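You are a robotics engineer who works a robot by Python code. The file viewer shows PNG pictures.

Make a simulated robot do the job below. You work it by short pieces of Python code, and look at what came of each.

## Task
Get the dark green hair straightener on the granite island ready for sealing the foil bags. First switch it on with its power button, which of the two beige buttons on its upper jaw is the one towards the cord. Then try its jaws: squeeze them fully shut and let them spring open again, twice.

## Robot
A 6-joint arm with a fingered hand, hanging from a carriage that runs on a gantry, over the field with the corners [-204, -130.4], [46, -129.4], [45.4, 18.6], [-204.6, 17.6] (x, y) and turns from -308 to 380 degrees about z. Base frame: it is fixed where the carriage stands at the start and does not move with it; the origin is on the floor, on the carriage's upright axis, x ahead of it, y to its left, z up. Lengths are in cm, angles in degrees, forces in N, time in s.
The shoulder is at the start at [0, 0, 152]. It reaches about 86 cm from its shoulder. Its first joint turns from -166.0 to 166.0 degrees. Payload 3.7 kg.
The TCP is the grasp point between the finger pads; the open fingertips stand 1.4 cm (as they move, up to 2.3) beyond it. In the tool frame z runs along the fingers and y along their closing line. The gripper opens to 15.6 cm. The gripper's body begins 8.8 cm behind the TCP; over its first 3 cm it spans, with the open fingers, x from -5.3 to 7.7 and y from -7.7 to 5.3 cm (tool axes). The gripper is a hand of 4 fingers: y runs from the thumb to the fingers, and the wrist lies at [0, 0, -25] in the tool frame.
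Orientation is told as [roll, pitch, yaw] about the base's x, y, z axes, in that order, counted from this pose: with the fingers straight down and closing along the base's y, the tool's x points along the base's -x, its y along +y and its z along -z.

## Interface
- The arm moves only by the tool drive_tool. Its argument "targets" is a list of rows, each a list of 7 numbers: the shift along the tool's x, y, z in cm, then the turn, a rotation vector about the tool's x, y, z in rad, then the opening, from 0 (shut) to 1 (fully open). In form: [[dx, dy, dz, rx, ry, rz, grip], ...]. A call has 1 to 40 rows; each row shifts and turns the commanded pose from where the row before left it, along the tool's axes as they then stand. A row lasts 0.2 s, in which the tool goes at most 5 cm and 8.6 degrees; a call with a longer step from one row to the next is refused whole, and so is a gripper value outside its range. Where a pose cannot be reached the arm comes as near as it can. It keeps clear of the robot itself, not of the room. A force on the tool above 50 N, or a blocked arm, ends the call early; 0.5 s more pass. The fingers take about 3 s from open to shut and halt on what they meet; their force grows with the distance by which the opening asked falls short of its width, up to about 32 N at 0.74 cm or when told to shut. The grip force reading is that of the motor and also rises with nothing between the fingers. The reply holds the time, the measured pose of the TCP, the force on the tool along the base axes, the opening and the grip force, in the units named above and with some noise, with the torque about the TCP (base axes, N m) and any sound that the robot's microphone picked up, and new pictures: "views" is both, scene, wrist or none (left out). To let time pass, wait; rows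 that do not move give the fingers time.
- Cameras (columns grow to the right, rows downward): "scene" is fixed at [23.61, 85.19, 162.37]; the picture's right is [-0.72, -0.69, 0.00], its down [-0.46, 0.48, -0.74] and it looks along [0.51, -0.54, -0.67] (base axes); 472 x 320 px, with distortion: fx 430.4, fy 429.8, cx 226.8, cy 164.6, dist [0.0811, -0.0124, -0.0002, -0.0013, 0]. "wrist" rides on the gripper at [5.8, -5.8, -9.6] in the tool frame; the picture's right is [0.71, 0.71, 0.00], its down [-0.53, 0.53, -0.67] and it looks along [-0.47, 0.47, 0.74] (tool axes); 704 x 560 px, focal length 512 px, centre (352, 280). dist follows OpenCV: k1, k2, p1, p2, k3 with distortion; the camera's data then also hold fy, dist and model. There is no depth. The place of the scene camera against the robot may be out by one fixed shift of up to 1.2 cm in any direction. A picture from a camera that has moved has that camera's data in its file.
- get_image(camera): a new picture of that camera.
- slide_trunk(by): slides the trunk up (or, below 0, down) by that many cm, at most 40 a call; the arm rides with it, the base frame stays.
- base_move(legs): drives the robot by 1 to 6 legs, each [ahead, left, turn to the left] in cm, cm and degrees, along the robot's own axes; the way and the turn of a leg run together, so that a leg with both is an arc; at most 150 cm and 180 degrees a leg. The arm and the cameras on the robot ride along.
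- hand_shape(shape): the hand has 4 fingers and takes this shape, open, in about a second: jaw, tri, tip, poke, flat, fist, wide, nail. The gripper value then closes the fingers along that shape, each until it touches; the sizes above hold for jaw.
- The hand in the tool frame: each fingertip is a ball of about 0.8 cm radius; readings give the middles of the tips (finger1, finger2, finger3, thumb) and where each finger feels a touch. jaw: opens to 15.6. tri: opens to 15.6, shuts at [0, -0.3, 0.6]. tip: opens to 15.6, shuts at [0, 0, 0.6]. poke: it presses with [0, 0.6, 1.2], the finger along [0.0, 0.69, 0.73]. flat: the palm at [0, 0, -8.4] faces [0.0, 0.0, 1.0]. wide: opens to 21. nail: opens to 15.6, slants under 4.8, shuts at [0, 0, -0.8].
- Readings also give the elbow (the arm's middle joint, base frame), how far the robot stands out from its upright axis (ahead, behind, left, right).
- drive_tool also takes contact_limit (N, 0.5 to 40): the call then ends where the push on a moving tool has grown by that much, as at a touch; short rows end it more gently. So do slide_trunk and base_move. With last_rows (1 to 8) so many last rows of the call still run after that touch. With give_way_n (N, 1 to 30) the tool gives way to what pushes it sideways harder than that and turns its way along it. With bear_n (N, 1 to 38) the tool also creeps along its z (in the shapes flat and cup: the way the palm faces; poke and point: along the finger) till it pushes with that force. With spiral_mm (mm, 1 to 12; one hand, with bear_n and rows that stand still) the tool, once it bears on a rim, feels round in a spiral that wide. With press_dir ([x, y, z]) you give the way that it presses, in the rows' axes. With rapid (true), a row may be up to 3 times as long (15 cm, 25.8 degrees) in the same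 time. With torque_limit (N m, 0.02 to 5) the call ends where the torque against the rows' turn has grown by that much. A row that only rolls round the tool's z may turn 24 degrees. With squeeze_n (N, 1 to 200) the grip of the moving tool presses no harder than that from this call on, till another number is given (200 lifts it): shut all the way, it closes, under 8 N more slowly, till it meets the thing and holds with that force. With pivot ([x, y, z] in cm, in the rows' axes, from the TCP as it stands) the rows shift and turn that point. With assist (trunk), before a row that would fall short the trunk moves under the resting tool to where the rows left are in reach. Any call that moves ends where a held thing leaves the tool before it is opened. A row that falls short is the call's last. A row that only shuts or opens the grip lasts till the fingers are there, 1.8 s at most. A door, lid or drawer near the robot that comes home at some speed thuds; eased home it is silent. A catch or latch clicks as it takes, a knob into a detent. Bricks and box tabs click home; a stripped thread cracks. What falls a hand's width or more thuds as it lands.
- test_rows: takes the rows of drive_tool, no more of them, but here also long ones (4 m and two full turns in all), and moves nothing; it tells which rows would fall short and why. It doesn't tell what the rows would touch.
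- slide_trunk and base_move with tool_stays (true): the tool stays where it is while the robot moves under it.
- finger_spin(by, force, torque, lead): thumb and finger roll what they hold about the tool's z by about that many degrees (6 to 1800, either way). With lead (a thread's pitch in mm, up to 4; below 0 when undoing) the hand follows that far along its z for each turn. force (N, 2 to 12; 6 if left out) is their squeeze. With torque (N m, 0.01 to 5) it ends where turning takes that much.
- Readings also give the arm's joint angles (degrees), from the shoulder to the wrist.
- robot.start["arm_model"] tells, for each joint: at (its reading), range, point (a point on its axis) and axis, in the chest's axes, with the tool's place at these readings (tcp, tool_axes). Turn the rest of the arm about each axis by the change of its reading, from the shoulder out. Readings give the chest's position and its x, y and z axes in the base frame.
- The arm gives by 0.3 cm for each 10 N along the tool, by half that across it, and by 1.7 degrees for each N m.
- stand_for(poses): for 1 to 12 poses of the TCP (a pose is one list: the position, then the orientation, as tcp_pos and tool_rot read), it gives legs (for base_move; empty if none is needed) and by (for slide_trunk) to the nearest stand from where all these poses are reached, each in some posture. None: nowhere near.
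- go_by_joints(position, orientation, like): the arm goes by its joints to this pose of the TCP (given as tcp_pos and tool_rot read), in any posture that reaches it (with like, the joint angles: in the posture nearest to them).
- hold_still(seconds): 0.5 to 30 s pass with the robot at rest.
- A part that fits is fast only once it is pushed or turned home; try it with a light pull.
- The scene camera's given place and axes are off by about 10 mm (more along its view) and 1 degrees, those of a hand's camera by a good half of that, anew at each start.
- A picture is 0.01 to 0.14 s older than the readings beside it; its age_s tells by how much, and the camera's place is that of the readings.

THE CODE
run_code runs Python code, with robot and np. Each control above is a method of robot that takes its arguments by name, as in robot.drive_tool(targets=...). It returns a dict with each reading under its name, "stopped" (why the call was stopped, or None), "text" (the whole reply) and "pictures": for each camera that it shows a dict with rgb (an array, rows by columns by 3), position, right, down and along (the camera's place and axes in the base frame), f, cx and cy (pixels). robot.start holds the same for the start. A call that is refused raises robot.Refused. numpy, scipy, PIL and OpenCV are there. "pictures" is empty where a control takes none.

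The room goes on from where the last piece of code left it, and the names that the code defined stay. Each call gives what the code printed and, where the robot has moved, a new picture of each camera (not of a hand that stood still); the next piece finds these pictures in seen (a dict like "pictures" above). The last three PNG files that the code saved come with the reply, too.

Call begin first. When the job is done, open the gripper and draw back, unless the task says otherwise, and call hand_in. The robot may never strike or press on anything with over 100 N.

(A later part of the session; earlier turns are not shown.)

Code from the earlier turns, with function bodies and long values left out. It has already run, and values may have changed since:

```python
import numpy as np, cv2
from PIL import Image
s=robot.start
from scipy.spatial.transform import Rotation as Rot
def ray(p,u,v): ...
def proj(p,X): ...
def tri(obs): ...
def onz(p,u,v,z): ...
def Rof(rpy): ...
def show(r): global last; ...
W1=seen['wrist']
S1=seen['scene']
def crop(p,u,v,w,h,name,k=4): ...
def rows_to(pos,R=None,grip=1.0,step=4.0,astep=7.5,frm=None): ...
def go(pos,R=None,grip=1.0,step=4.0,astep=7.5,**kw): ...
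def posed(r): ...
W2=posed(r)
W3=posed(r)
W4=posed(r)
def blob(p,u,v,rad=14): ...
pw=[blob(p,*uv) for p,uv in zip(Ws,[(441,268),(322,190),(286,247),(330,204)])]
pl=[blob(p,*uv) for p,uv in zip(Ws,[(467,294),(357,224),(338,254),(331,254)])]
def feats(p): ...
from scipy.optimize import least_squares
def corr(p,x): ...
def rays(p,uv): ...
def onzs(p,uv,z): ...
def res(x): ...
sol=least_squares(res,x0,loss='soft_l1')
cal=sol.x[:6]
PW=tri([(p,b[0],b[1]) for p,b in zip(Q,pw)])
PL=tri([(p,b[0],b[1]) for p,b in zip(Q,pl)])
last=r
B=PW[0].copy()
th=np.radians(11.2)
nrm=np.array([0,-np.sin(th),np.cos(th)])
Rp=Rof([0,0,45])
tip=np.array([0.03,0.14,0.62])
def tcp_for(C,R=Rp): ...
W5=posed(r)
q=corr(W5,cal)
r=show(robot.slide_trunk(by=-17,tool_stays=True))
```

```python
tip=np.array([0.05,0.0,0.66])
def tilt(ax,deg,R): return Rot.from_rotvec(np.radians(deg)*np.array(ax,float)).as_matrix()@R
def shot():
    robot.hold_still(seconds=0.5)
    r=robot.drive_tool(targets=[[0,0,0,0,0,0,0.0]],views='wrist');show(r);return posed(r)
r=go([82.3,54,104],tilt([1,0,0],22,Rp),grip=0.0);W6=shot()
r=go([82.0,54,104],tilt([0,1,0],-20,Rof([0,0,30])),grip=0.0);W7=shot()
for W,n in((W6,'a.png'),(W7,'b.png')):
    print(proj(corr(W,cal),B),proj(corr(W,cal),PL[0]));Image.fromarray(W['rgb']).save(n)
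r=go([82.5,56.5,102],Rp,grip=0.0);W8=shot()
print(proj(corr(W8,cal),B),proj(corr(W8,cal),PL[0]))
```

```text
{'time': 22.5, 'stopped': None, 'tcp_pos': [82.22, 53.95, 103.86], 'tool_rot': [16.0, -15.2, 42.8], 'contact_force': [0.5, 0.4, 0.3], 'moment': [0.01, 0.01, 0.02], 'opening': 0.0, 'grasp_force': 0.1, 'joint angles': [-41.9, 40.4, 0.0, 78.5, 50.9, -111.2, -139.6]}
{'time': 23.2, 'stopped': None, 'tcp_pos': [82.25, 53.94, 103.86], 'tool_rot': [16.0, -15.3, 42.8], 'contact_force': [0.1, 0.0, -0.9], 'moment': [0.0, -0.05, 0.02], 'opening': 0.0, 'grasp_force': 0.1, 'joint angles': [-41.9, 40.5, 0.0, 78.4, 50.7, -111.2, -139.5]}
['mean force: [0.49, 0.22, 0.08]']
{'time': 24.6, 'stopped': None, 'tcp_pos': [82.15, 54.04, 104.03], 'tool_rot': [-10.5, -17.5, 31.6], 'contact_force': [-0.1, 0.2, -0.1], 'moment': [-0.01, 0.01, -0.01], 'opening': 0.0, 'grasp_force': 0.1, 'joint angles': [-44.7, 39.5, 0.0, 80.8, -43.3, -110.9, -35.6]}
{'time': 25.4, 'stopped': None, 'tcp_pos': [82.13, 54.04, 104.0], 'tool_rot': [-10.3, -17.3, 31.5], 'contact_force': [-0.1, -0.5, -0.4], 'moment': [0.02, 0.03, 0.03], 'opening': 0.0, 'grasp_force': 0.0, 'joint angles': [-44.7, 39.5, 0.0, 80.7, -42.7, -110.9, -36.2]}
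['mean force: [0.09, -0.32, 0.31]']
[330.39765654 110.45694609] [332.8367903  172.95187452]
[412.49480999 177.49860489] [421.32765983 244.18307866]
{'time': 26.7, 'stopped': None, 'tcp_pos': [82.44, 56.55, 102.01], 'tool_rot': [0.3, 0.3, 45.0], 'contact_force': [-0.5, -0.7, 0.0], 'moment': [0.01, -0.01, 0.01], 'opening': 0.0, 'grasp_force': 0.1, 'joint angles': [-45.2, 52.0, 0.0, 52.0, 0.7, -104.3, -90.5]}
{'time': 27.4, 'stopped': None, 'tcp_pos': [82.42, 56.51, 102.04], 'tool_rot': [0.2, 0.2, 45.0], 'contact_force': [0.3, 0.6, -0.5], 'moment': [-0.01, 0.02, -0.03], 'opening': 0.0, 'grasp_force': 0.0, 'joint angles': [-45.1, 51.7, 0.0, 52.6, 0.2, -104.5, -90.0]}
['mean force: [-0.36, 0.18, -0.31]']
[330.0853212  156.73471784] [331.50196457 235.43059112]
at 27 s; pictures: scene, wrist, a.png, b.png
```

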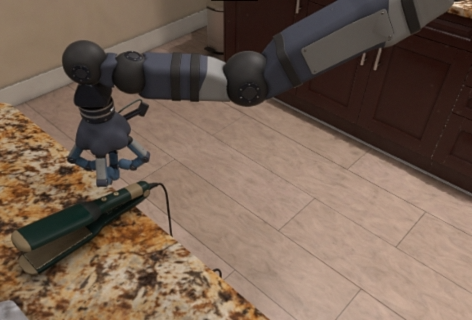

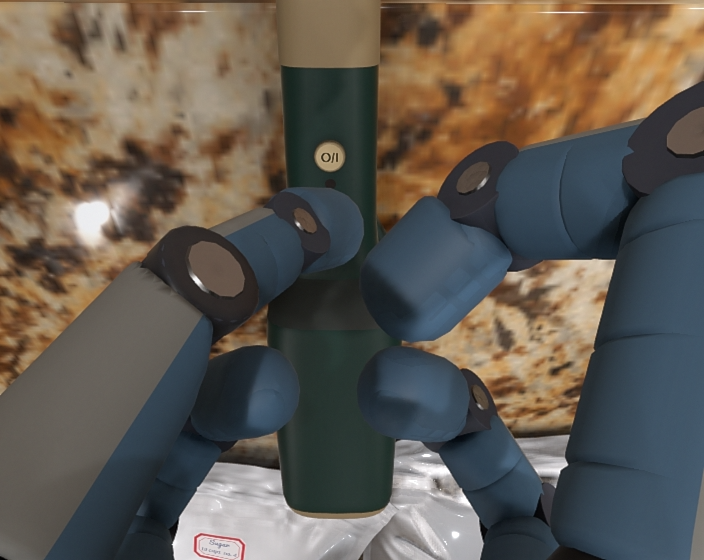

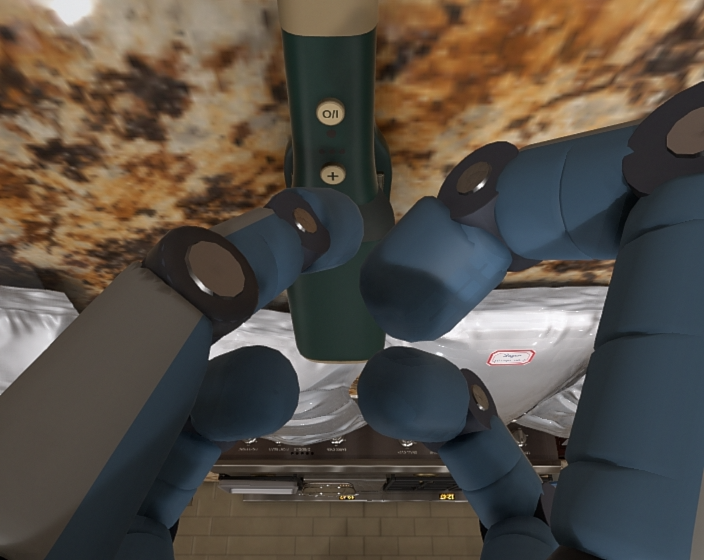

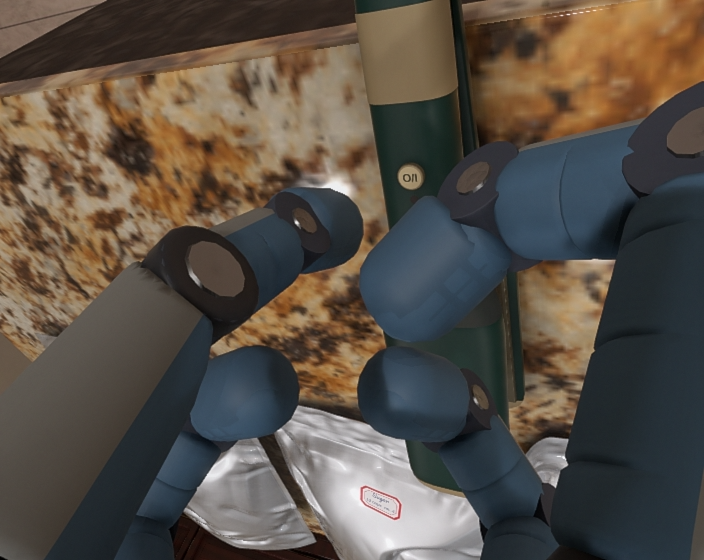

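```python
def blob2(p,u,v,rad=18):
    im=p['rgb'].astype(float)
    u0,v0=int(u-rad),int(v-rad)
    sub=im[v0:v0+2*rad+1,u0:u0+2*rad+1]
    m=(sub[...,0]>0.7*np.percentile(sub[...,0],90)).astype(np.uint8)
    cs,_=cv2.findContours(m,cv2.RETR_EXTERNAL,cv2.CHAIN_APPROX_NONE)
    c=max(cs,key=cv2.contourArea);M=cv2.moments(cv2.convexHull(c))
    return u0+M['m10']/M['m00'],v0+M['m01']/M['m00'],2*np.sqrt(M['m00']/np.pi)
Ws=[W1,W2,W3,W4,W5,W6,W7,W8]
pw=pw[:4]+[blob2(W5,351,161),blob2(W6,330,113),blob2(W7,411,177),blob2(W8,329,157)]
print(np.round(pw,1))
x0=np.concatenate([sol.x,np.zeros(24)])
sol2=least_squares(res,x0,loss='soft_l1');cal=sol2.x[:6]
print(sol2.x[:7].round(4));print(sol2.x[7:].reshape(-1,6).round(3))
res(sol2.x);Q=res.Q
PW=tri([(p,b[0],b[1]) for p,b in zip(Q,pw)]);PL=tri([(p,b[0],b[1]) for p,b in zip(Q,pl)]);print(PW,PL)
q=corr(W8,cal);print(proj(q,W8['tcp']+W8['R']@tip),last['fingertips'])
crop(W8,330,200,160,160,'a.png',6)
```

```text
[[440.9 267.4  12.8]
 [322.1 189.5  15.7]
 [285.8 247.7  14.5]
 [329.9 203.7  18.1]
 [350.2 161.4  22.3]
 [330.  113.   24.2]
 [409.6 176.7  23.3]
 [329.2 156.5  27.9]]
[ 3.5030e-01  4.6270e-01 -2.0280e-01 -2.1000e-03 -6.6000e-03 -3.9000e-03
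  9.0933e+01]
[[-0.013  0.016  0.041  0.001 -0.     0.   ]
 [ 0.134 -0.036 -0.041 -0.002 -0.     0.   ]
 [-0.003  0.016  0.048  0.    -0.001 -0.   ]
 [-0.01  -0.001 -0.036 -0.    -0.    -0.001]
 [-0.05  -0.031 -0.021 -0.001  0.001  0.   ]
 [ 0.012 -0.006 -0.005 -0.    -0.    -0.   ]
 [-0.003  0.025  0.014  0.    -0.     0.   ]
 [ 0.004  0.01   0.005  0.    -0.    -0.   ]]
(array([82.49588305, 56.70218891, 96.43079055]), [0.0, 0.0, 0.01, 0.0, 0.01, 0.0, 0.0, 0.0]) (array([82.48991499, 59.53996829, 96.99171179]), [0.0, 0.01, 0.01, 0.01])
[326.89927501 244.08143512] [[2.29, 0.04, -3.24], [0.03, 2.26, -3.19], [-2.27, -0.03, -3.25], [0.06, -0.02, 0.67]]
a.png origin 250 120 scale 6
at 27 s; pictures: a.png
```

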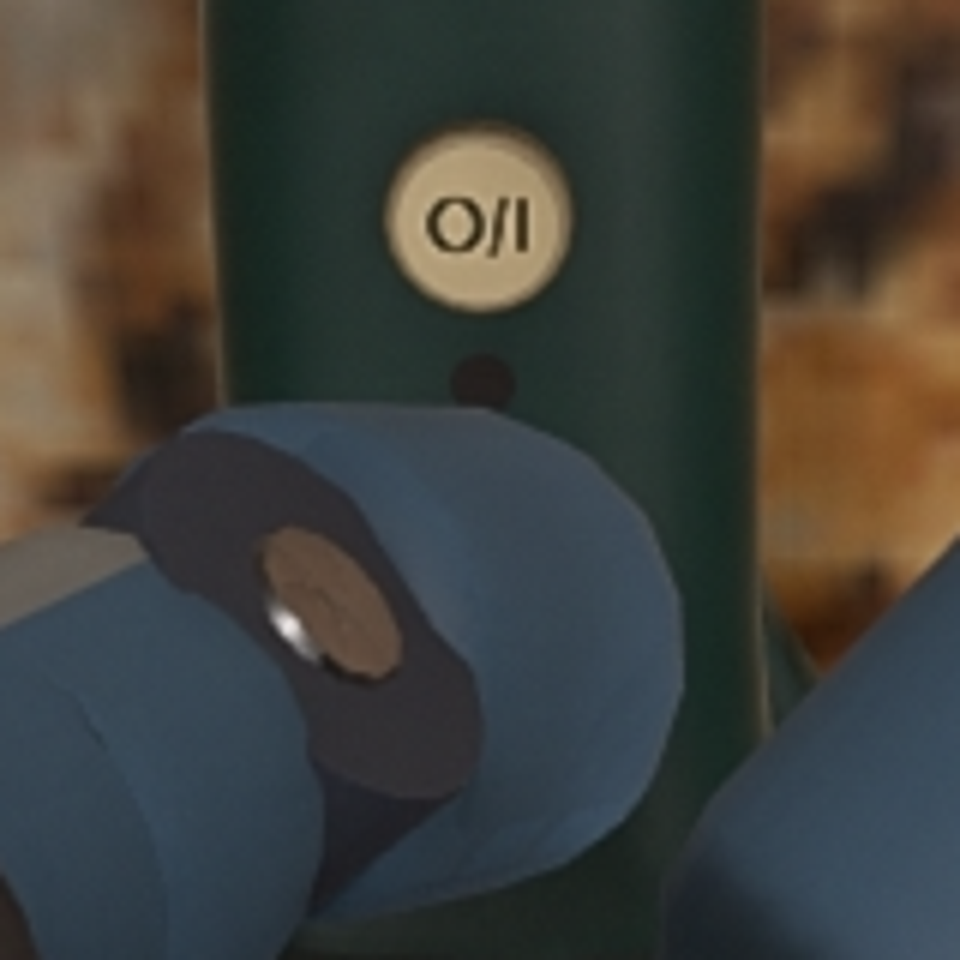

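```python
B=PW[0].copy()
r=go(tcp_for(B+nrm*0.8+[0,0,1.0]),Rp,grip=0.0,step=1.0,contact_limit=3)
W9=shot()
r=go(tcp_for(B+nrm*0.8+[0,0,-0.3]),Rp,grip=0.0,step=0.08,contact_limit=1.5,views='wrist')
print(r['text'])
Wa=posed(r)
crop(W9,330,220,200,200,'a.png',4);crop(Wa,330,220,200,200,'b.png',4)
```

```text
{'time': 29.2, 'stopped': None, 'tcp_pos': [82.63, 56.56, 98.89], 'tool_rot': [-0.1, -0.1, 45.1], 'contact_force': [0.1, 0.0, 0.2], 'moment': [-0.01, 0.0, -0.04], 'opening': 0.0, 'grasp_force': 0.0, 'joint angles': [-45.1, 51.3, 0.0, 46.8, 0.3, -97.8, -90.1]}
{'time': 30.0, 'stopped': None, 'tcp_pos': [82.65, 56.52, 98.9], 'tool_rot': [-0.1, -0.2, 45.1], 'contact_force': [-0.3, -0.2, 0.6], 'moment': [0.03, -0.01, -0.01], 'opening': 0.0, 'grasp_force': 0.0, 'joint angles': [-45.0, 51.2, 0.0, 46.9, 0.3, -97.9, -90.1]}
['mean force: [0.44, -0.53, -0.18]']
{'time': 33.0, 'stopped': "stopped in row 12: the force on the tool changed by as much as was asked; the commanded pose now lies on the row's line, as far along as the tool got", 'tcp_pos': [82.57, 56.62, 98.09], 'tool_rot': [-0.1, -0.2, 45.1], 'contact_force': [0.4, -0.6, 2.1], 'moment': [0.01, 0.01, 0.03], 'opening': 0.0, 'grasp_force': 0.0, 'joint angles': [-45.2, 51.1, 0.0, 45.5, 0.3, -96.4, -90.0]}
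['touch: [-, -, -, [-0.53, 0.1, 1.64]]', 'heard: click']
time: 33.0
tcp_pos: [82.57, 56.62, 98.09]
tool_rot: [-0.1, -0.2, 45.1]
contact_force: [0.4, -0.6, 2.1]
moment: [0.01, 0.01, 0.03]
opening: 0.0
grasp_force: 0.0
shape: poke
fingertips: [[2.29, 0.04, -3.24], [0.03, 2.26, -3.19], [-2.27, -0.03, -3.25], [-0.06, 0.04, 0.58]]
touch: [-, -, -, [-0.53, 0.1, 1.64]]
joint angles: [-45.2, 51.1, 0.0, 45.5, 0.3, -96.4, -90.0]
elbow: [63.84, 37.61, 123.33]
joints allow a turn about the tool's z of: [260.0, -80.0]
trunk travel left (down, up): [-48.8, 19.1]
robot x, y, heading: [43.52, 17.33, 0.2]
stands out: [45.7, 9.4, 46.0, 9.4]
chest position: [43.49, 17.2, 142.13]
chest axes: [[1.0, 0.003, 0.0001], [-0.003, 1.0, 0.0], [-0.0001, 0.0, 1.0]]
heard: click
stopped in row 12: the force on the tool changed by as much as was asked; the commanded pose now lies on the row's line, as far along as the tool got
a.png origin 230 120 scale 4
b.png origin 230 120 scale 4
at 33 s; pictures: scene, wrist, a.png, b.png
```

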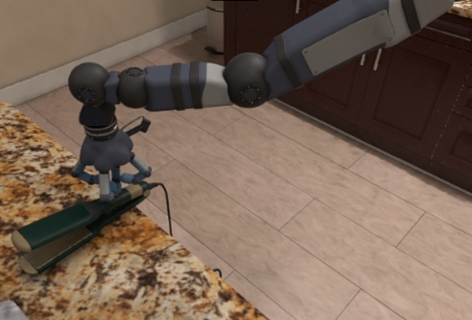

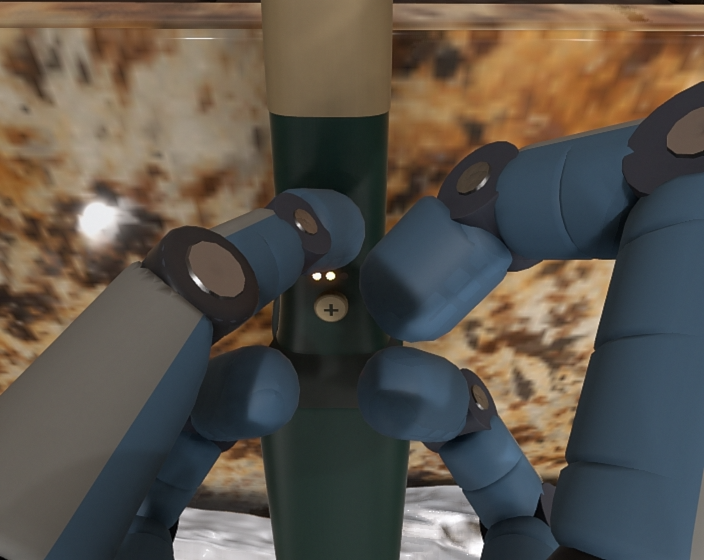

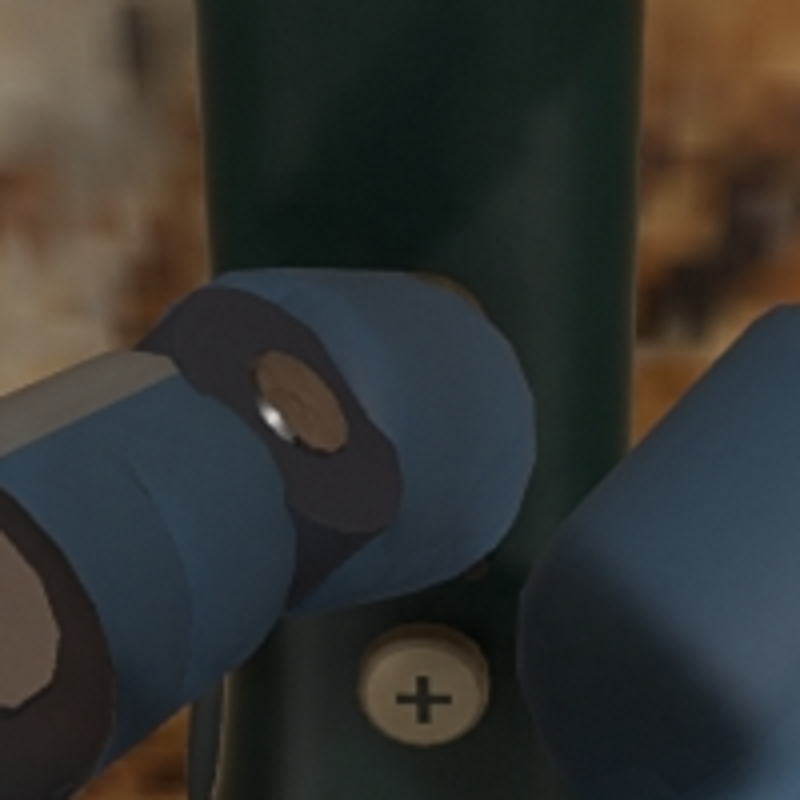

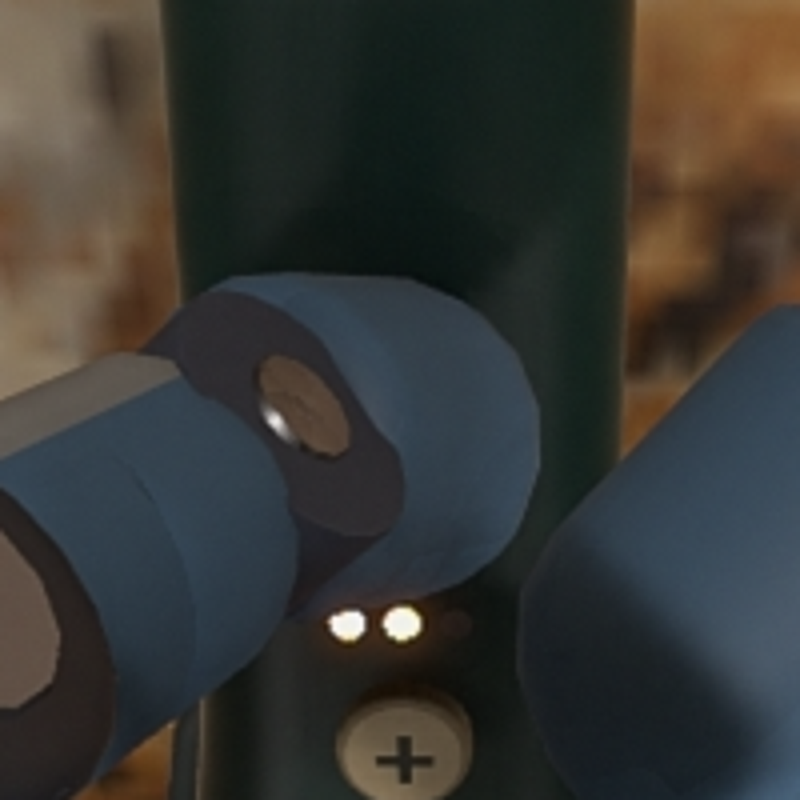

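```python
r=show(robot.drive_tool(targets=[[0,0,-1,0,0,0,0.0],[0,0,-2,0,0,0,0.0],[0,0,-2,0,0,0,0.0]]))
r=go([82.5,55,103.3],Rp,grip=0.0)
Wb=shot()
print(proj(corr(Wb,cal),B))
crop(Wb,330,200,200,200,'a.png',4)
```

```text
{'time': 34.0, 'stopped': None, 'tcp_pos': [82.38, 56.75, 103.27], 'tool_rot': [-0.1, -0.2, 45.1], 'contact_force': [-1.5, -0.2, -0.2], 'moment': [0.0, -0.01, 0.03], 'opening': 0.0, 'grasp_force': 0.0, 'joint angles': [-45.3, 52.0, 0.0, 54.5, 0.1, -106.2, -89.7]}
{'time': 34.6, 'stopped': None, 'tcp_pos': [82.59, 55.02, 103.23], 'tool_rot': [0.1, 0.1, 45.1], 'contact_force': [-0.4, -0.1, -0.6], 'moment': [0.02, 0.02, -0.04], 'opening': 0.0, 'grasp_force': 0.1, 'joint angles': [-43.9, 49.9, 0.0, 59.1, 0.3, -109.1, -91.3]}
{'time': 35.3, 'stopped': None, 'tcp_pos': [82.6, 55.01, 103.23], 'tool_rot': [0.1, 0.1, 45.1], 'contact_force': [0.0, -0.3, -0.2], 'moment': [-0.01, 0.0, 0.03], 'opening': 0.0, 'grasp_force': 0.1, 'joint angles': [-43.9, 50.0, 0.0, 59.0, 0.2, -109.1, -91.2]}
['mean force: [-0.17, 0.24, 0.34]']
[334.12970466 175.51530747]
a.png origin 230 100 scale 4
at 35 s; pictures: scene, wrist, a.png
```

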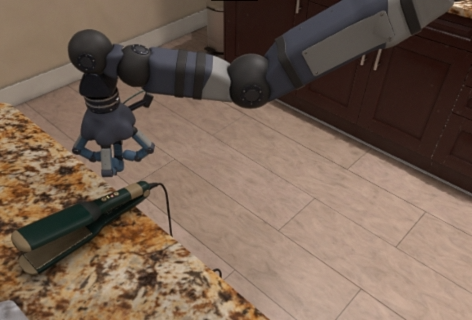

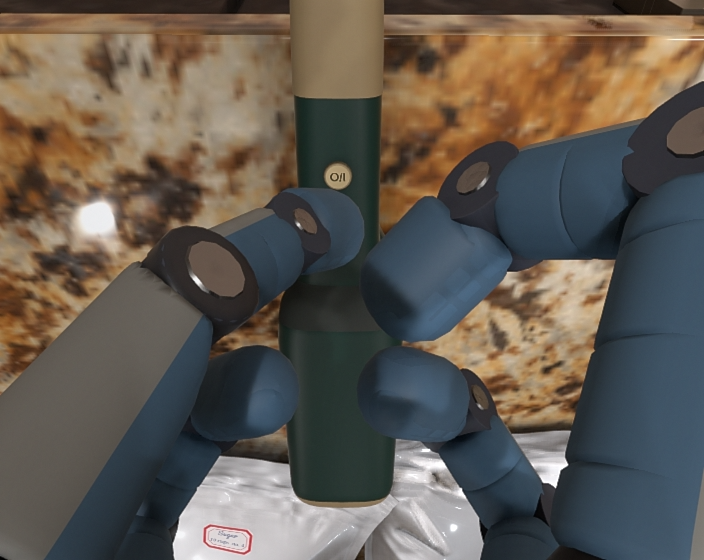

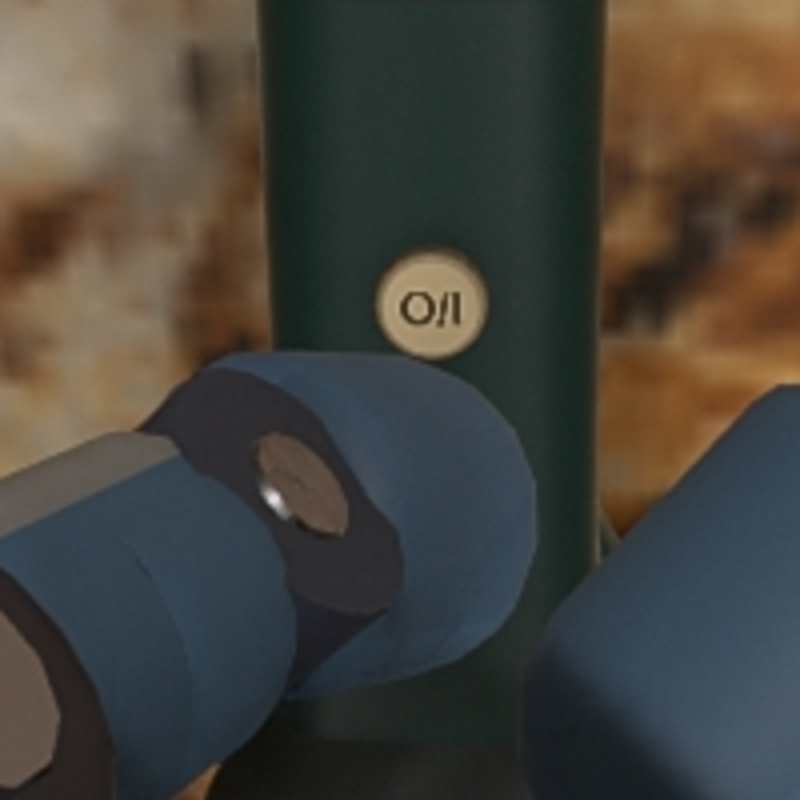

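```python
print('hinge',tri([(Q[0],391.5,171),(Q[1],260,70),(Q[2],180,190)]))
print('plate',tri([(Q[0],523.5,277.5),(Q[1],437,213.5),(Q[2],433,176)]))
def onjaw(p,u,v):
    o,d=ray(p,u,v);return o+d*((B-0.15*nrm-o)@nrm)/(d@nrm)
for uv in [(334,283),(334,317),(337,453)]: print(onjaw(Q[3],*uv))
Rq=tilt([0,1,0],-5,tilt([1,0,0],12,Rp));print(Rq[:,2])
r=go([82.5,62,104.5],Rq,grip=0.0)
r=show(robot.base_move(legs=[[1.3,0.8,0]],tool_stays=True))
r=show(robot.slide_trunk(by=-5,tool_stays=True));print(r['elbow'],r['chest position'])
for P in ([82.5,66,104],[82.5,67,94.5]):
    t=robot.test_rows(targets=rows_to(P,Rq,0.0));print(t['text'])
```

```text
hinge (array([81.07668977, 50.30919217, 92.88803676]), [0.06, 0.05, 0.04])
plate (array([80.04099412, 64.93713276, 92.88931743]), [0.01, 0.01, 0.01])
[82.37433515 61.52684983 97.23318695]
[82.4148205  63.84068263 97.69133818]
[82.40461126 75.44092523 99.98824807]
[ 0.08525118  0.20791169 -0.97442545]
{'time': 36.2, 'stopped': None, 'tcp_pos': [82.76, 61.96, 104.53], 'tool_rot': [5.1, -12.1, 45.1], 'contact_force': [-0.1, -0.2, 0.2], 'moment': [0.02, 0.04, 0.01], 'opening': 0.0, 'grasp_force': 0.0, 'joint angles': [-50.5, 51.7, 0.0, 57.4, 31.1, -97.6, -115.4]}
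{'time': 37.2, 'stopped': None, 'tcp_pos': [82.73, 61.87, 104.49], 'tool_rot': [5.0, -12.1, 45.1], 'contact_force': [0.2, -0.1, -0.1], 'moment': [0.0, 0.03, 0.02], 'opening': 0.0, 'grasp_force': 0.0, 'joint angles': [-49.8, 47.3, 0.0, 66.0, 20.3, -101.6, -105.2]}
{'time': 38.6, 'stopped': None, 'tcp_pos': [82.84, 61.88, 104.5], 'tool_rot': [5.1, -12.0, 45.0], 'contact_force': [0.4, 0.1, 0.0], 'moment': [-0.02, 0.02, 0.02], 'opening': 0.0, 'grasp_force': 0.1, 'joint angles': [-48.8, 50.3, 0.0, 70.8, 13.0, -109.2, -98.5]}
[63.25, 39.23, 118.31] [44.82, 18.02, 137.21]
every row is in reach
fingertips at the last pose, as now bent (base frame): [[80.6, 63.8, 106.6], [80.5, 67.0, 107.3], [83.7, 67.0, 107.5], [82.5, 66.2, 103.4]]
would fall short: row 2, 3 (row 2: the arm can't take that pose from this posture; short by 1.4 cm and 0.0 degrees; another posture of the arm reaches the last pose; with assist the robot looks for a place from which the rows are in reach)
fingertips at the last pose, as now bent (base frame): [[80.6, 64.8, 97.1], [80.5, 68.0, 97.8], [83.7, 68.0, 98.1], [82.5, 67.2, 93.9]]
at 39 s; pictures: scene, wrist
```

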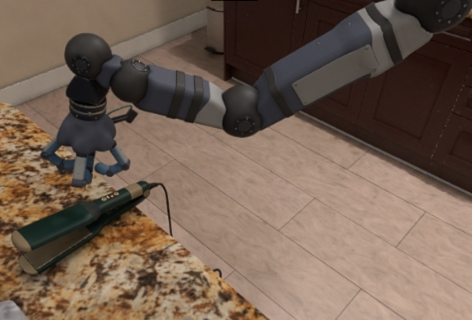

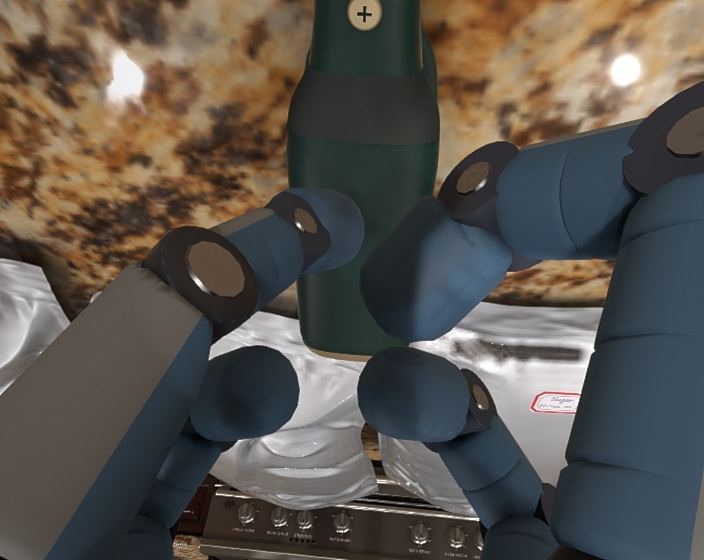

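```python
Wc=seen['wrist']
for ax_,ay_ in [(12,-5),(12,-8),(12,-10),(10,-8),(15,-10),(15,-12),(8,-6)]:
    R_=tilt([0,1,0],ay_,tilt([1,0,0],ax_,Rp))
    rows=rows_to([82.45,64.8,102],R_,0.0)+rows_to([82.45,66.5,94.0],R_,0.0,step=1.0,frm=(np.array([82.45,64.8,102]),R_))
    t=robot.test_rows(targets=rows);print(ax_,ay_,len(rows),t['text'].split('\n')[0])
```

```text
12 -5 10 would fall short: row 4, 5, 6, 7, 8, 9, 10 (row 4: the arm can't take that pose from this posture; short by 0.5 cm and 0.0 degrees; another posture of the arm reaches the last pose; with assist the robot looks for a place from which the rows are in reach)
12 -8 10 would fall short: row 7, 8, 9 (row 7: the arm can't take that pose from this posture; short by 0.8 cm and 0.0 degrees; another posture of the arm reaches the last pose; with assist the robot looks for a place from which the rows are in reach)
12 -10 10 would fall short: row 8 (row 8: the arm can't take that pose from this posture; short by 0.7 cm and 0.0 degrees; another posture of the arm reaches the last pose; with assist the robot looks for a place from which the rows are in reach)
10 -8 10 every row is in reach
15 -10 10 would fall short: row 7, 9 (row 7: the arm can't take that pose from this posture; short by 1.0 cm and 0.0 degrees; another posture of the arm reaches the last pose; with assist the robot looks for a place from which the rows are in reach)
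15 -12 11 every row is in reach
8 -6 10 every row is in reach
at 39 s; pictures: scene, wrist
```

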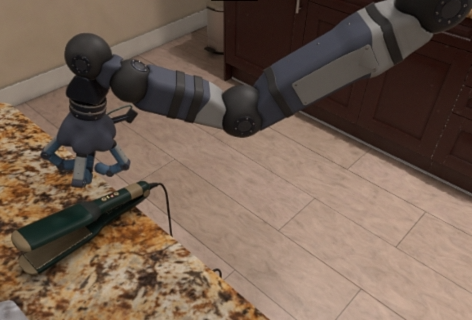

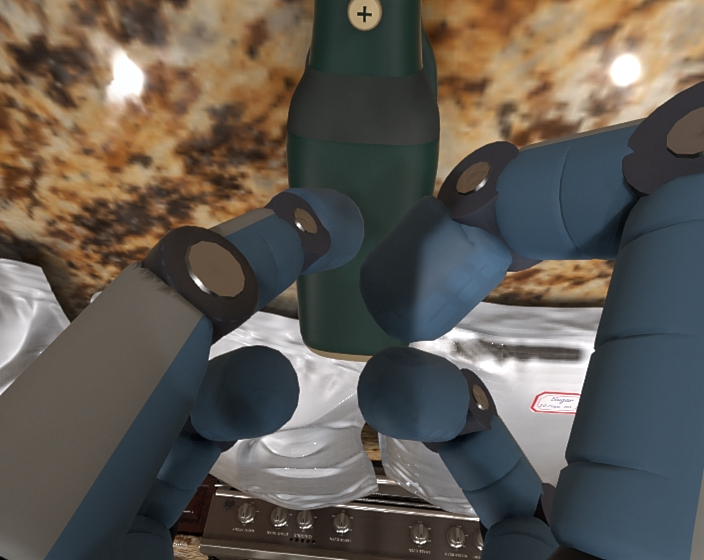

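```python
am=s['arm_model']
def fk(qd):
    p=np.array(am['tcp'],float);R=np.array(am['tool_axes'],float).T
    for i in range(6,-1,-1):
        a=np.array(am['axis'][i],float)
        if np.linalg.norm(a)<0.5: continue
        Ri=Rot.from_rotvec(a/np.linalg.norm(a)*np.radians(qd[i]-am['at'][i])).as_matrix();c=np.array(am['point'][i])
        p=c+Ri@(p-c);R=Ri@R
    return p,R
print(fk(last['joint angles'])[0]+last['chest position'],last['tcp_pos'])
def ik(P,R,chest,q0):
    def f(q):
        p,Rr=fk(q);return np.concatenate([p+chest-P,Rot.from_matrix(Rr.T@R).as_rotvec()*30,[q[2]]])
    so=least_squares(f,q0);return so.x.round(0),round(so.cost,3)
axp=[0.785,-0.62,0]
for cz in (145,141,137,133,130):
  for tl in (6,10,14,18):
    R_=tilt(axp,tl,Rp);ch=np.array([44.82,18.02,cz])
    o=[ik(np.array(P),R_,ch,[-52,55,0,50,0,-90,-85]) for P in ([82.45,64.8,101.5],[82.45,66.2,94.8])]
    print(cz,tl,[(x[0][[1,3,4,5]].tolist(),x[1]) for x in o])
```

```text
[ 82.92843134  61.86034903 104.46228277] [82.84, 61.88, 104.5]
145 6 [([59.0, 29.0, -0.0, -82.0], np.float64(0.0)), ([60.0, 13.0, 0.0, -65.0], np.float64(2.687))]
145 10 [([52.0, 44.0, -2.0, -86.0], np.float64(0.0)), ([60.0, 13.0, 0.0, -62.0], np.float64(0.635))]
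145 14 [([47.0, 53.0, -5.0, -86.0], np.float64(0.0)), ([57.0, 17.0, 0.0, -61.0], np.float64(0.0))]
145 18 [([43.0, 61.0, -5.0, -85.0], np.float64(0.0)), ([47.0, 38.0, 0.0, -67.0], np.float64(0.0))]
141 6 [([58.0, 40.0, 1.0, -92.0], np.float64(0.0)), ([64.0, 13.0, 0.0, -70.0], np.float64(0.605))]
141 10 [([53.0, 51.0, 1.0, -94.0], np.float64(0.0)), ([60.0, 22.0, 0.0, -72.0], np.float64(0.0))]
141 14 [([48.0, 60.0, 1.0, -94.0], np.float64(0.0)), ([51.0, 40.0, 0.0, -77.0], np.float64(0.0))]
141 18 [([44.0, 66.0, 2.0, -93.0], np.float64(0.0)), ([45.0, 50.0, 1.0, -77.0], np.float64(0.0))]
137 6 [([59.0, 47.0, 0.0, -100.0], np.float64(0.0)), ([68.0, 13.0, 0.0, -75.0], np.float64(0.004))]
137 10 [([54.0, 56.0, 0.0, -101.0], np.float64(0.0)), ([56.0, 39.0, 1.0, -85.0], np.float64(0.0))]
137 14 [([50.0, 64.0, 1.0, -100.0], np.float64(0.0)), ([50.0, 50.0, 2.0, -86.0], np.float64(0.0))]
137 18 [([47.0, 71.0, 1.0, -99.0], np.float64(0.0)), ([46.0, 58.0, 3.0, -85.0], np.float64(0.0))]
133 6 [([61.0, 50.0, 0.0, -106.0], np.float64(0.0)), ([63.0, 33.0, -4.0, -90.0], np.float64(0.0))]
133 10 [([57.0, 60.0, 0.0, -107.0], np.float64(0.0)), ([56.0, 47.0, -1.0, -93.0], np.float64(0.0))]
133 14 [([53.0, 67.0, 0.0, -106.0], np.float64(0.0)), ([51.0, 56.0, -1.0, -93.0], np.float64(0.0))]
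133 18 [([50.0, 73.0, 1.0, -105.0], np.float64(0.0)), ([47.0, 63.0, -1.0, -93.0], np.float64(0.0))]
130 6 [([64.0, 52.0, 0.0, -110.0], np.float64(0.0)), ([63.0, 39.0, -0.0, -96.0], np.float64(0.0))]
130 10 [([59.0, 61.0, 0.0, -110.0], np.float64(0.0)), ([57.0, 51.0, -0.0, -98.0], np.float64(0.0))]
130 14 [([56.0, 68.0, 0.0, -110.0], np.float64(0.0)), ([53.0, 59.0, -0.0, -98.0], np.float64(0.0))]
130 18 [([52.0, 75.0, 0.0, -109.0], np.float64(0.0)), ([49.0, 66.0, -1.0, -97.0], np.float64(0.0))]
at 39 s; pictures: none, as the robot has not moved
```

```python
Rq=tilt(axp,10,Rp)
r=go([82.45,64.9,102],Rq,grip=0.0,step=1.5)
r=show(robot.slide_trunk(by=-6.3,tool_stays=True));print(r['elbow'],r['chest position'])
P0=np.array([82.45,65.5,0]);P0[2]=B[2]-0.15+(65.5-B[1])*np.tan(th)
C0=P0+0.8*nrm;print(P0,C0,tcp_for(C0,Rq))
t=robot.test_rows(targets=rows_to([82.45,66.3,94.3],Rq,0.0,step=0.5));print(t['text'])
r=go(tcp_for(C0+nrm*1.2,Rq),Rq,grip=0.0,step=0.5,contact_limit=2)
Wd=shot()
```

```text
{'time': 39.6, 'stopped': None, 'tcp_pos': [82.4, 64.88, 101.85], 'tool_rot': [1.1, -9.9, 45.0], 'contact_force': [-0.4, 0.0, -0.5], 'moment': [0.08, 0.01, -0.01], 'opening': 0.0, 'grasp_force': 0.0, 'joint angles': [-51.2, 54.6, 0.0, 56.1, 0.6, -100.8, -84.3]}
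{'time': 41.1, 'stopped': None, 'tcp_pos': [82.33, 65.02, 101.98], 'tool_rot': [1.2, -10.0, 44.9], 'contact_force': [-0.3, 0.1, 0.0], 'moment': [0.0, 0.0, 0.01], 'opening': 0.0, 'grasp_force': 0.1, 'joint angles': [-51.2, 59.1, 0.0, 60.4, 0.5, -109.4, -84.3]}
[64.07, 41.96, 116.3] [44.79, 17.96, 130.96]
[82.45       65.5        98.02280406] [82.45       65.34461252 98.80756818] [82.41383084 65.28940861 99.46616086]
every row is in reach
fingertips at the last pose, as now bent (base frame): [[80.6, 64.2, 97.1], [80.6, 67.4, 97.5], [83.8, 67.4, 97.9], [82.6, 66.3, 93.7]]
{'time': 42.1, 'stopped': None, 'tcp_pos': [82.36, 65.1, 100.65], 'tool_rot': [1.2, -9.9, 44.9], 'contact_force': [-0.3, -0.7, 0.0], 'moment': [0.0, -0.01, -0.03], 'opening': 0.0, 'grasp_force': 0.0, 'joint angles': [-51.1, 58.3, 0.0, 59.0, 0.6, -107.3, -84.4]}
{'time': 42.8, 'stopped': None, 'tcp_pos': [82.37, 65.11, 100.68], 'tool_rot': [1.2, -9.9, 44.9], 'contact_force': [-0.5, -0.7, -0.1], 'moment': [-0.02, 0.03, 0.03], 'opening': 0.0, 'grasp_force': 0.1, 'joint angles': [-51.1, 58.3, 0.0, 59.0, 0.6, -107.3, -84.4]}
['mean force: [-0.21, 0.88, -0.06]']
at 43 s; pictures: scene, wrist
```

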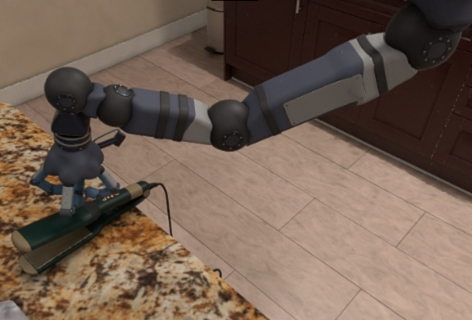

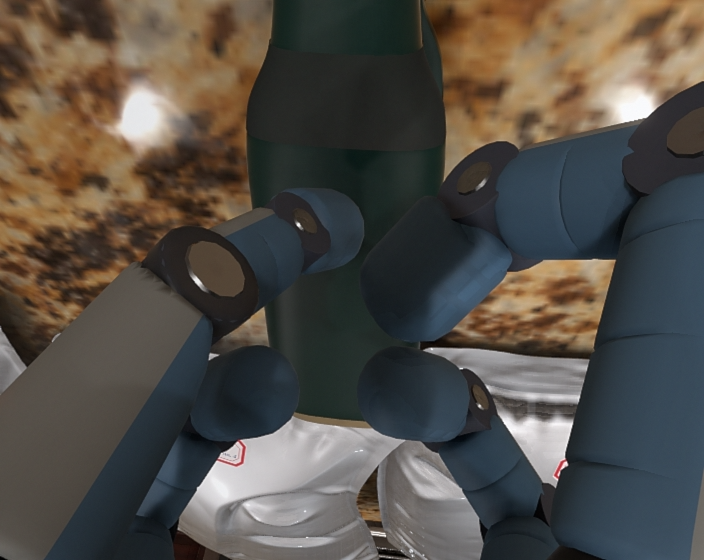

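```python
q=corr(Wd,cal)
def onjaw(p,u,v,dep=0.15):
    o,d=ray(p,u,v);return o+d*((B-dep*nrm-o)@nrm)/(d@nrm)
a=onjaw(q,248,150,1.4);b=onjaw(q,445,150,1.4);print(a,b,(a+b)/2)
print('tip centre',Wd['tcp']+Wd['R']@tip)
xc=float((a[0]+b[0])/2)
C0[0]=(xc+82.45)/2
r=go(tcp_for(C0-nrm*0.8,Rq),Rq,grip=0.0,step=0.12,contact_limit=1.5)
print(r['fingertips'])
r=show(robot.hold_still(seconds=0.6))
```

```text
[85.3086633  64.93402257 96.63355708] [79.5376546  64.54501217 96.55653094] [82.42315895 64.73951737 96.59504401]
tip centre [ 82.4057138   65.16510258 100.02137398]
{'time': 45.5, 'stopped': "stopped in row 11: the force on the tool changed by as much as was asked; the commanded pose now lies on the row's line, as far along as the tool got", 'tcp_pos': [82.5, 65.05, 99.57], 'tool_rot': [1.2, -9.9, 44.9], 'contact_force': [0.1, -1.1, 0.4], 'moment': [-0.01, -0.01, 0.0], 'opening': 0.0, 'grasp_force': 0.0, 'joint angles': [-51.2, 57.5, 0.0, 58.3, 0.6, -105.8, -84.4]}
['touch: [-, -, -, [0.25, 0.05, 1.53]]']
[[2.29, 0.04, -3.24], [0.03, 2.26, -3.19], [-2.27, -0.03, -3.25], [-0.06, 0.04, 0.58]]
{'time': 46.1, 'stopped': None, 'tcp_pos': [82.5, 65.05, 99.57], 'tool_rot': [1.2, -9.9, 44.9], 'contact_force': [0.7, -0.2, 0.0], 'moment': [0.01, -0.01, 0.01], 'opening': 0.0, 'grasp_force': 0.1, 'joint angles': [-51.2, 57.5, 0.0, 58.3, 0.6, -105.8, -84.4]}
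['mean force: [0.14, -0.33, 0.75]', 'touch: [-, -, -, [0.26, -0.01, 1.6]]']
at 46 s; pictures: scene, wrist
```

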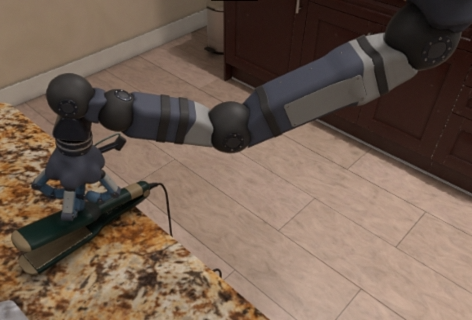

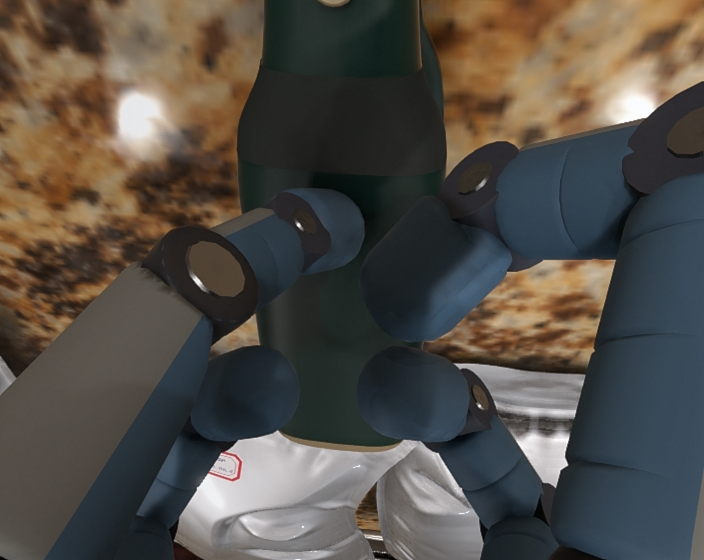

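```python
H=np.array([82.47,50.3,92.9])
T0=np.array(last['tcp_pos']);off=Rq@np.array([-0.06,0.04,0.58]);Cc=T0+off
def arc(a): return H+Rot.from_rotvec([-np.radians(a),0,0]).apply(Cc-H)-off
Rn=Rof(last['tool_rot'])
cur=0.0
def arc_to(a,da=0.5,**kw):
    global cur
    n=max(1,int(np.ceil(abs(a-cur)/da)));A=np.linspace(cur,a,n+1)
    rows=[[*map(float,Rn.T@(arc(A[i+1])-arc(A[i]))),0,0,0,0.0] for i in range(n)]
    r=robot.drive_tool(targets=rows,**kw);cur=a
    return r
def brief(r,lab=''):
    global last
    last=r
    print(lab,r['time'],r['stopped'],r['tcp_pos'],[l for l in r['text'].split('\n') if l.startswith(('mean','touch','heard','out of'))],r['fingertips'][3])
for a in (2,4,6,8):
    r=arc_to(a,contact_limit=6);brief(r,a)
    st=r['stopped']
    r=robot.hold_still(seconds=0.5);brief(r,'   ')
    if st: break
p=robot.get_image(camera='scene')['pictures']['scene']
crop(p,90,220,180,140,'a.png',6)
```

```text
2 47.4 None [82.49, 65.21, 99.14] ['touch: [-, -, -, [0.34, 0.2, 1.55]]'] [0.0, 0.16, 0.63]
    47.9 None [82.41, 65.24, 99.15] ['mean force: [0.2, -0.21, 2.01]', 'touch: [-, -, -, [0.43, 0.06, 1.54]]'] [0.0, 0.16, 0.63]
4 49.1 None [82.31, 65.49, 98.49] ['touch: [-, -, -, [0.5, 0.03, 1.58]]'] [0.01, 0.01, 0.68]
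    49.6 None [82.31, 65.49, 98.51] ['mean force: [-0.29, -0.42, 2.34]', 'touch: [-, -, -, [0.5, 0.03, 1.55]]'] [0.03, -0.1, 0.62]
6 50.8 None [82.48, 65.64, 98.06] ['touch: [-, -, -, [0.45, -0.05, 1.7]]'] [0.02, 0.04, 0.72]
    51.3 None [82.48, 65.63, 98.06] ['mean force: [0.02, -0.62, 2.49]', 'touch: [-, -, -, [0.5, 0.02, 1.46]]'] [0.01, 0.04, 0.61]
8 52.5 None [82.43, 65.76, 97.41] ['touch: [-, -, -, [0.57, 0.06, 1.52]]', 'heard: click'] [0.01, 0.04, 0.61]
    53.0 None [82.43, 65.76, 97.4] ['mean force: [0.34, -0.69, 2.88]', 'touch: [-, -, -, [0.49, 0.15, 1.45]]'] [0.01, 0.04, 0.61]
a.png origin 0 150 scale 6
at 53 s; pictures: scene, wrist, a.png
```

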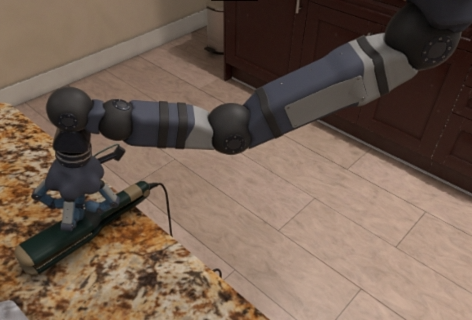

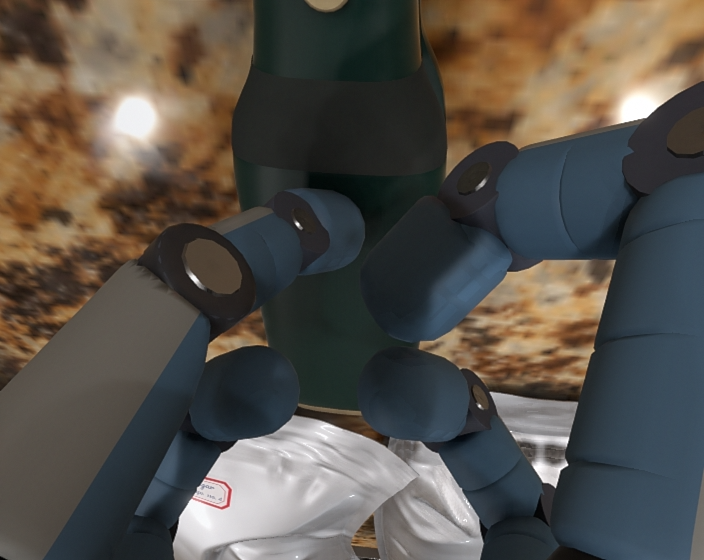

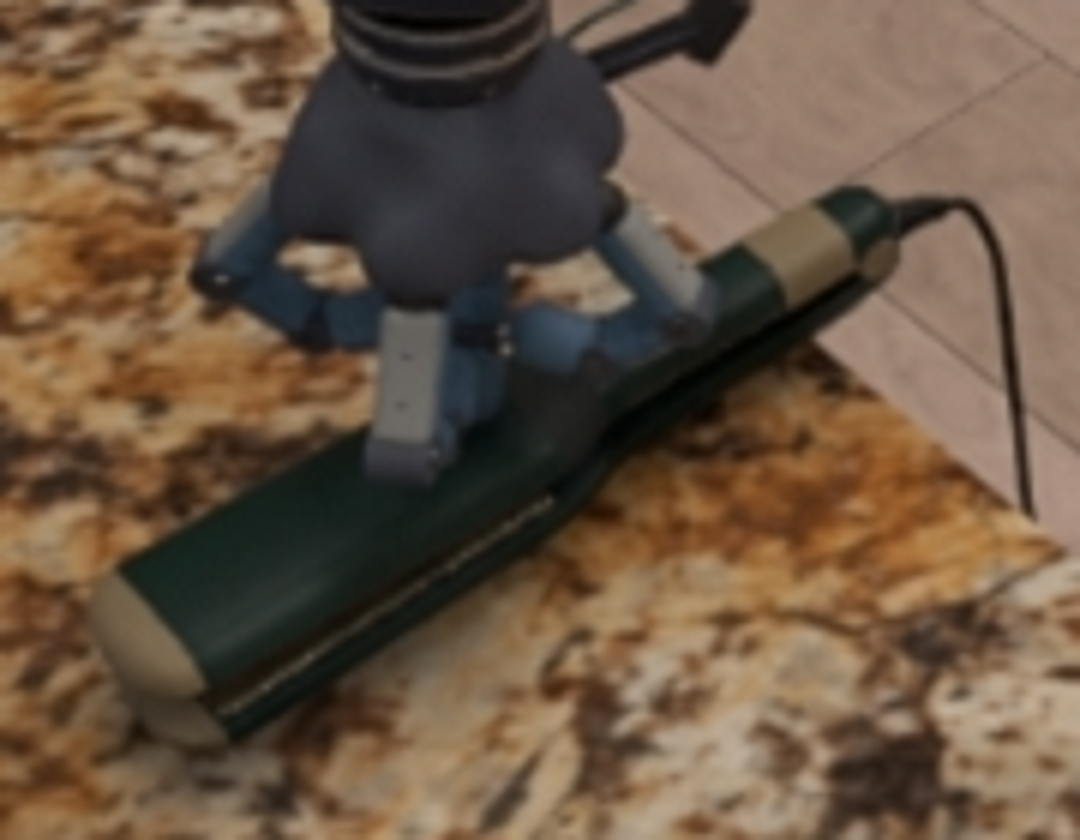

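```python
for a in (9,10,11,12,13):
    r=arc_to(a,da=0.34,contact_limit=6);brief(r,a)
    st=r['stopped']
    r=robot.hold_still(seconds=0.5);brief(r,'   ')
    mf=r.get('mean force',r['contact_force'])
    if st or mf[2]>7: break
p=robot.get_image(camera='scene')['pictures']['scene']
crop(p,90,220,180,140,'a.png',6)
```

```text
9 54.0 None [82.44, 65.76, 97.24] ['touch: [-, -, -, [0.49, 0.08, 1.6]]'] [-0.03, 0.04, 0.68]
    54.5 None [82.43, 65.78, 97.24] ['mean force: [-0.45, -0.96, 2.83]', 'touch: [-, -, -, [0.47, 0.1, 1.57]]'] [-0.03, 0.04, 0.68]
10 55.6 None [82.43, 65.99, 96.95] ['touch: [-, -, -, [0.48, 0.08, 1.49]]'] [0.11, 0.12, 0.61]
    56.1 None [82.44, 65.99, 96.94] ['mean force: [-0.4, -1.14, 3.21]', 'touch: [-, -, -, [0.48, 0.1, 1.54]]'] [0.11, 0.12, 0.61]
11 57.0 None [82.54, 65.97, 96.85] ['touch: [-, -, -, [0.56, 0.09, 1.59]]'] [0.07, 0.1, 0.62]
    57.5 None [82.54, 65.97, 96.85] ['mean force: [-0.67, -0.47, 3.38]', 'touch: [-, -, -, [0.46, 0.07, 1.58]]'] [0.06, 0.06, 0.55]
12 58.4 None [82.55, 65.99, 96.59] ['touch: [-, -, -, [0.48, 0.18, 1.55]]'] [0.06, 0.06, 0.55]
    58.9 None [82.54, 65.99, 96.6] ['mean force: [-0.83, -2.36, 6.24]', 'touch: [-, -, -, [0.53, -0.03, 1.54]]'] [0.06, 0.06, 0.55]
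13 59.8 None [82.62, 66.0, 96.5] ['touch: [-, -, -, [0.5, 0.26, 1.58]]'] [-0.05, 0.09, 0.55]
    60.3 None [82.6, 66.02, 96.52] ['mean force: [-0.68, -4.34, 10.57]', 'touch: [-, -, -, [0.47, 0.21, 1.62]]'] [-0.05, 0.09, 0.55]
a.png origin 0 150 scale 6
at 60 s; pictures: scene, wrist, a.png
```

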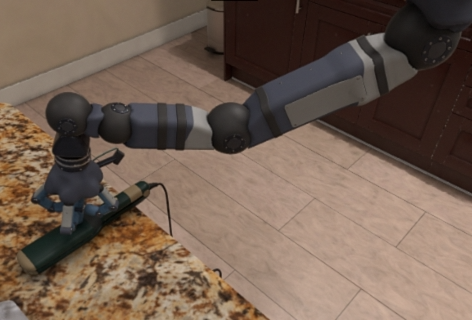

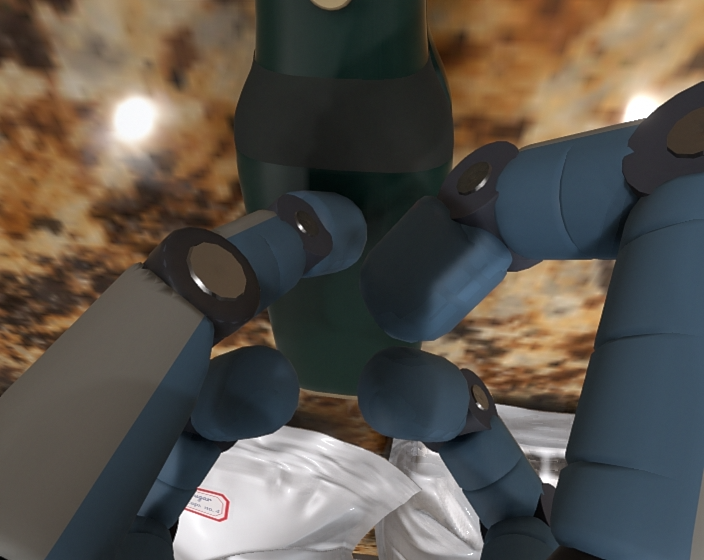

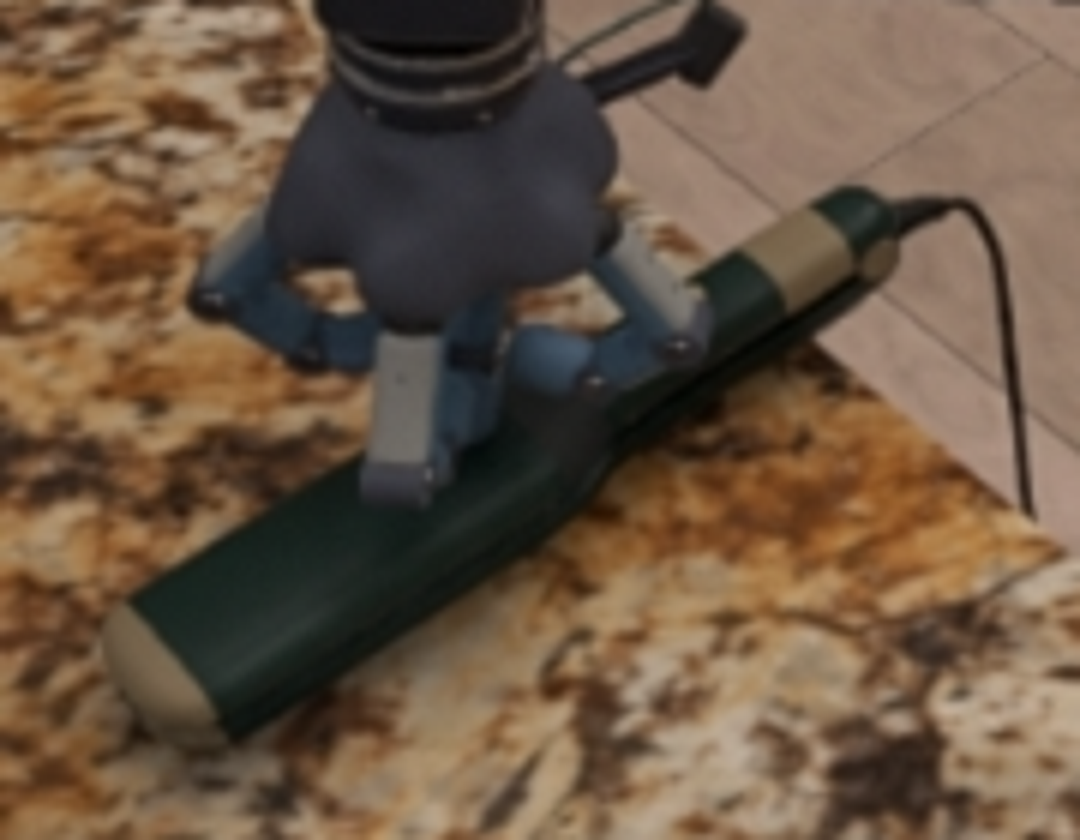

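```python
r=arc_to(11,da=1.0);brief(r,11)
r=arc_to(-5,da=2.0);brief(r,-5)
r=robot.hold_still(seconds=1.0);brief(r,'   ')
p=robot.get_image(camera='scene')['pictures']['scene']
crop(p,90,220,180,140,'a.png',6);crop(S1,90,220,180,140,'b.png',6)
```

```text
11 61.1 None [82.52, 66.12, 96.7] ['touch: [-, -, -, [0.46, 0.05, 1.65]]'] [0.04, -0.17, 0.56]
-5 63.2 None [82.67, 64.51, 100.78] [] [0.0, 0.06, 0.52]
    64.2 None [82.67, 64.54, 100.77] ['mean force: [0.02, -0.28, 0.04]'] [0.0, 0.06, 0.52]
a.png origin 0 150 scale 6
b.png origin 0 150 scale 6
at 64 s; pictures: scene, wrist, a.png, b.png
```

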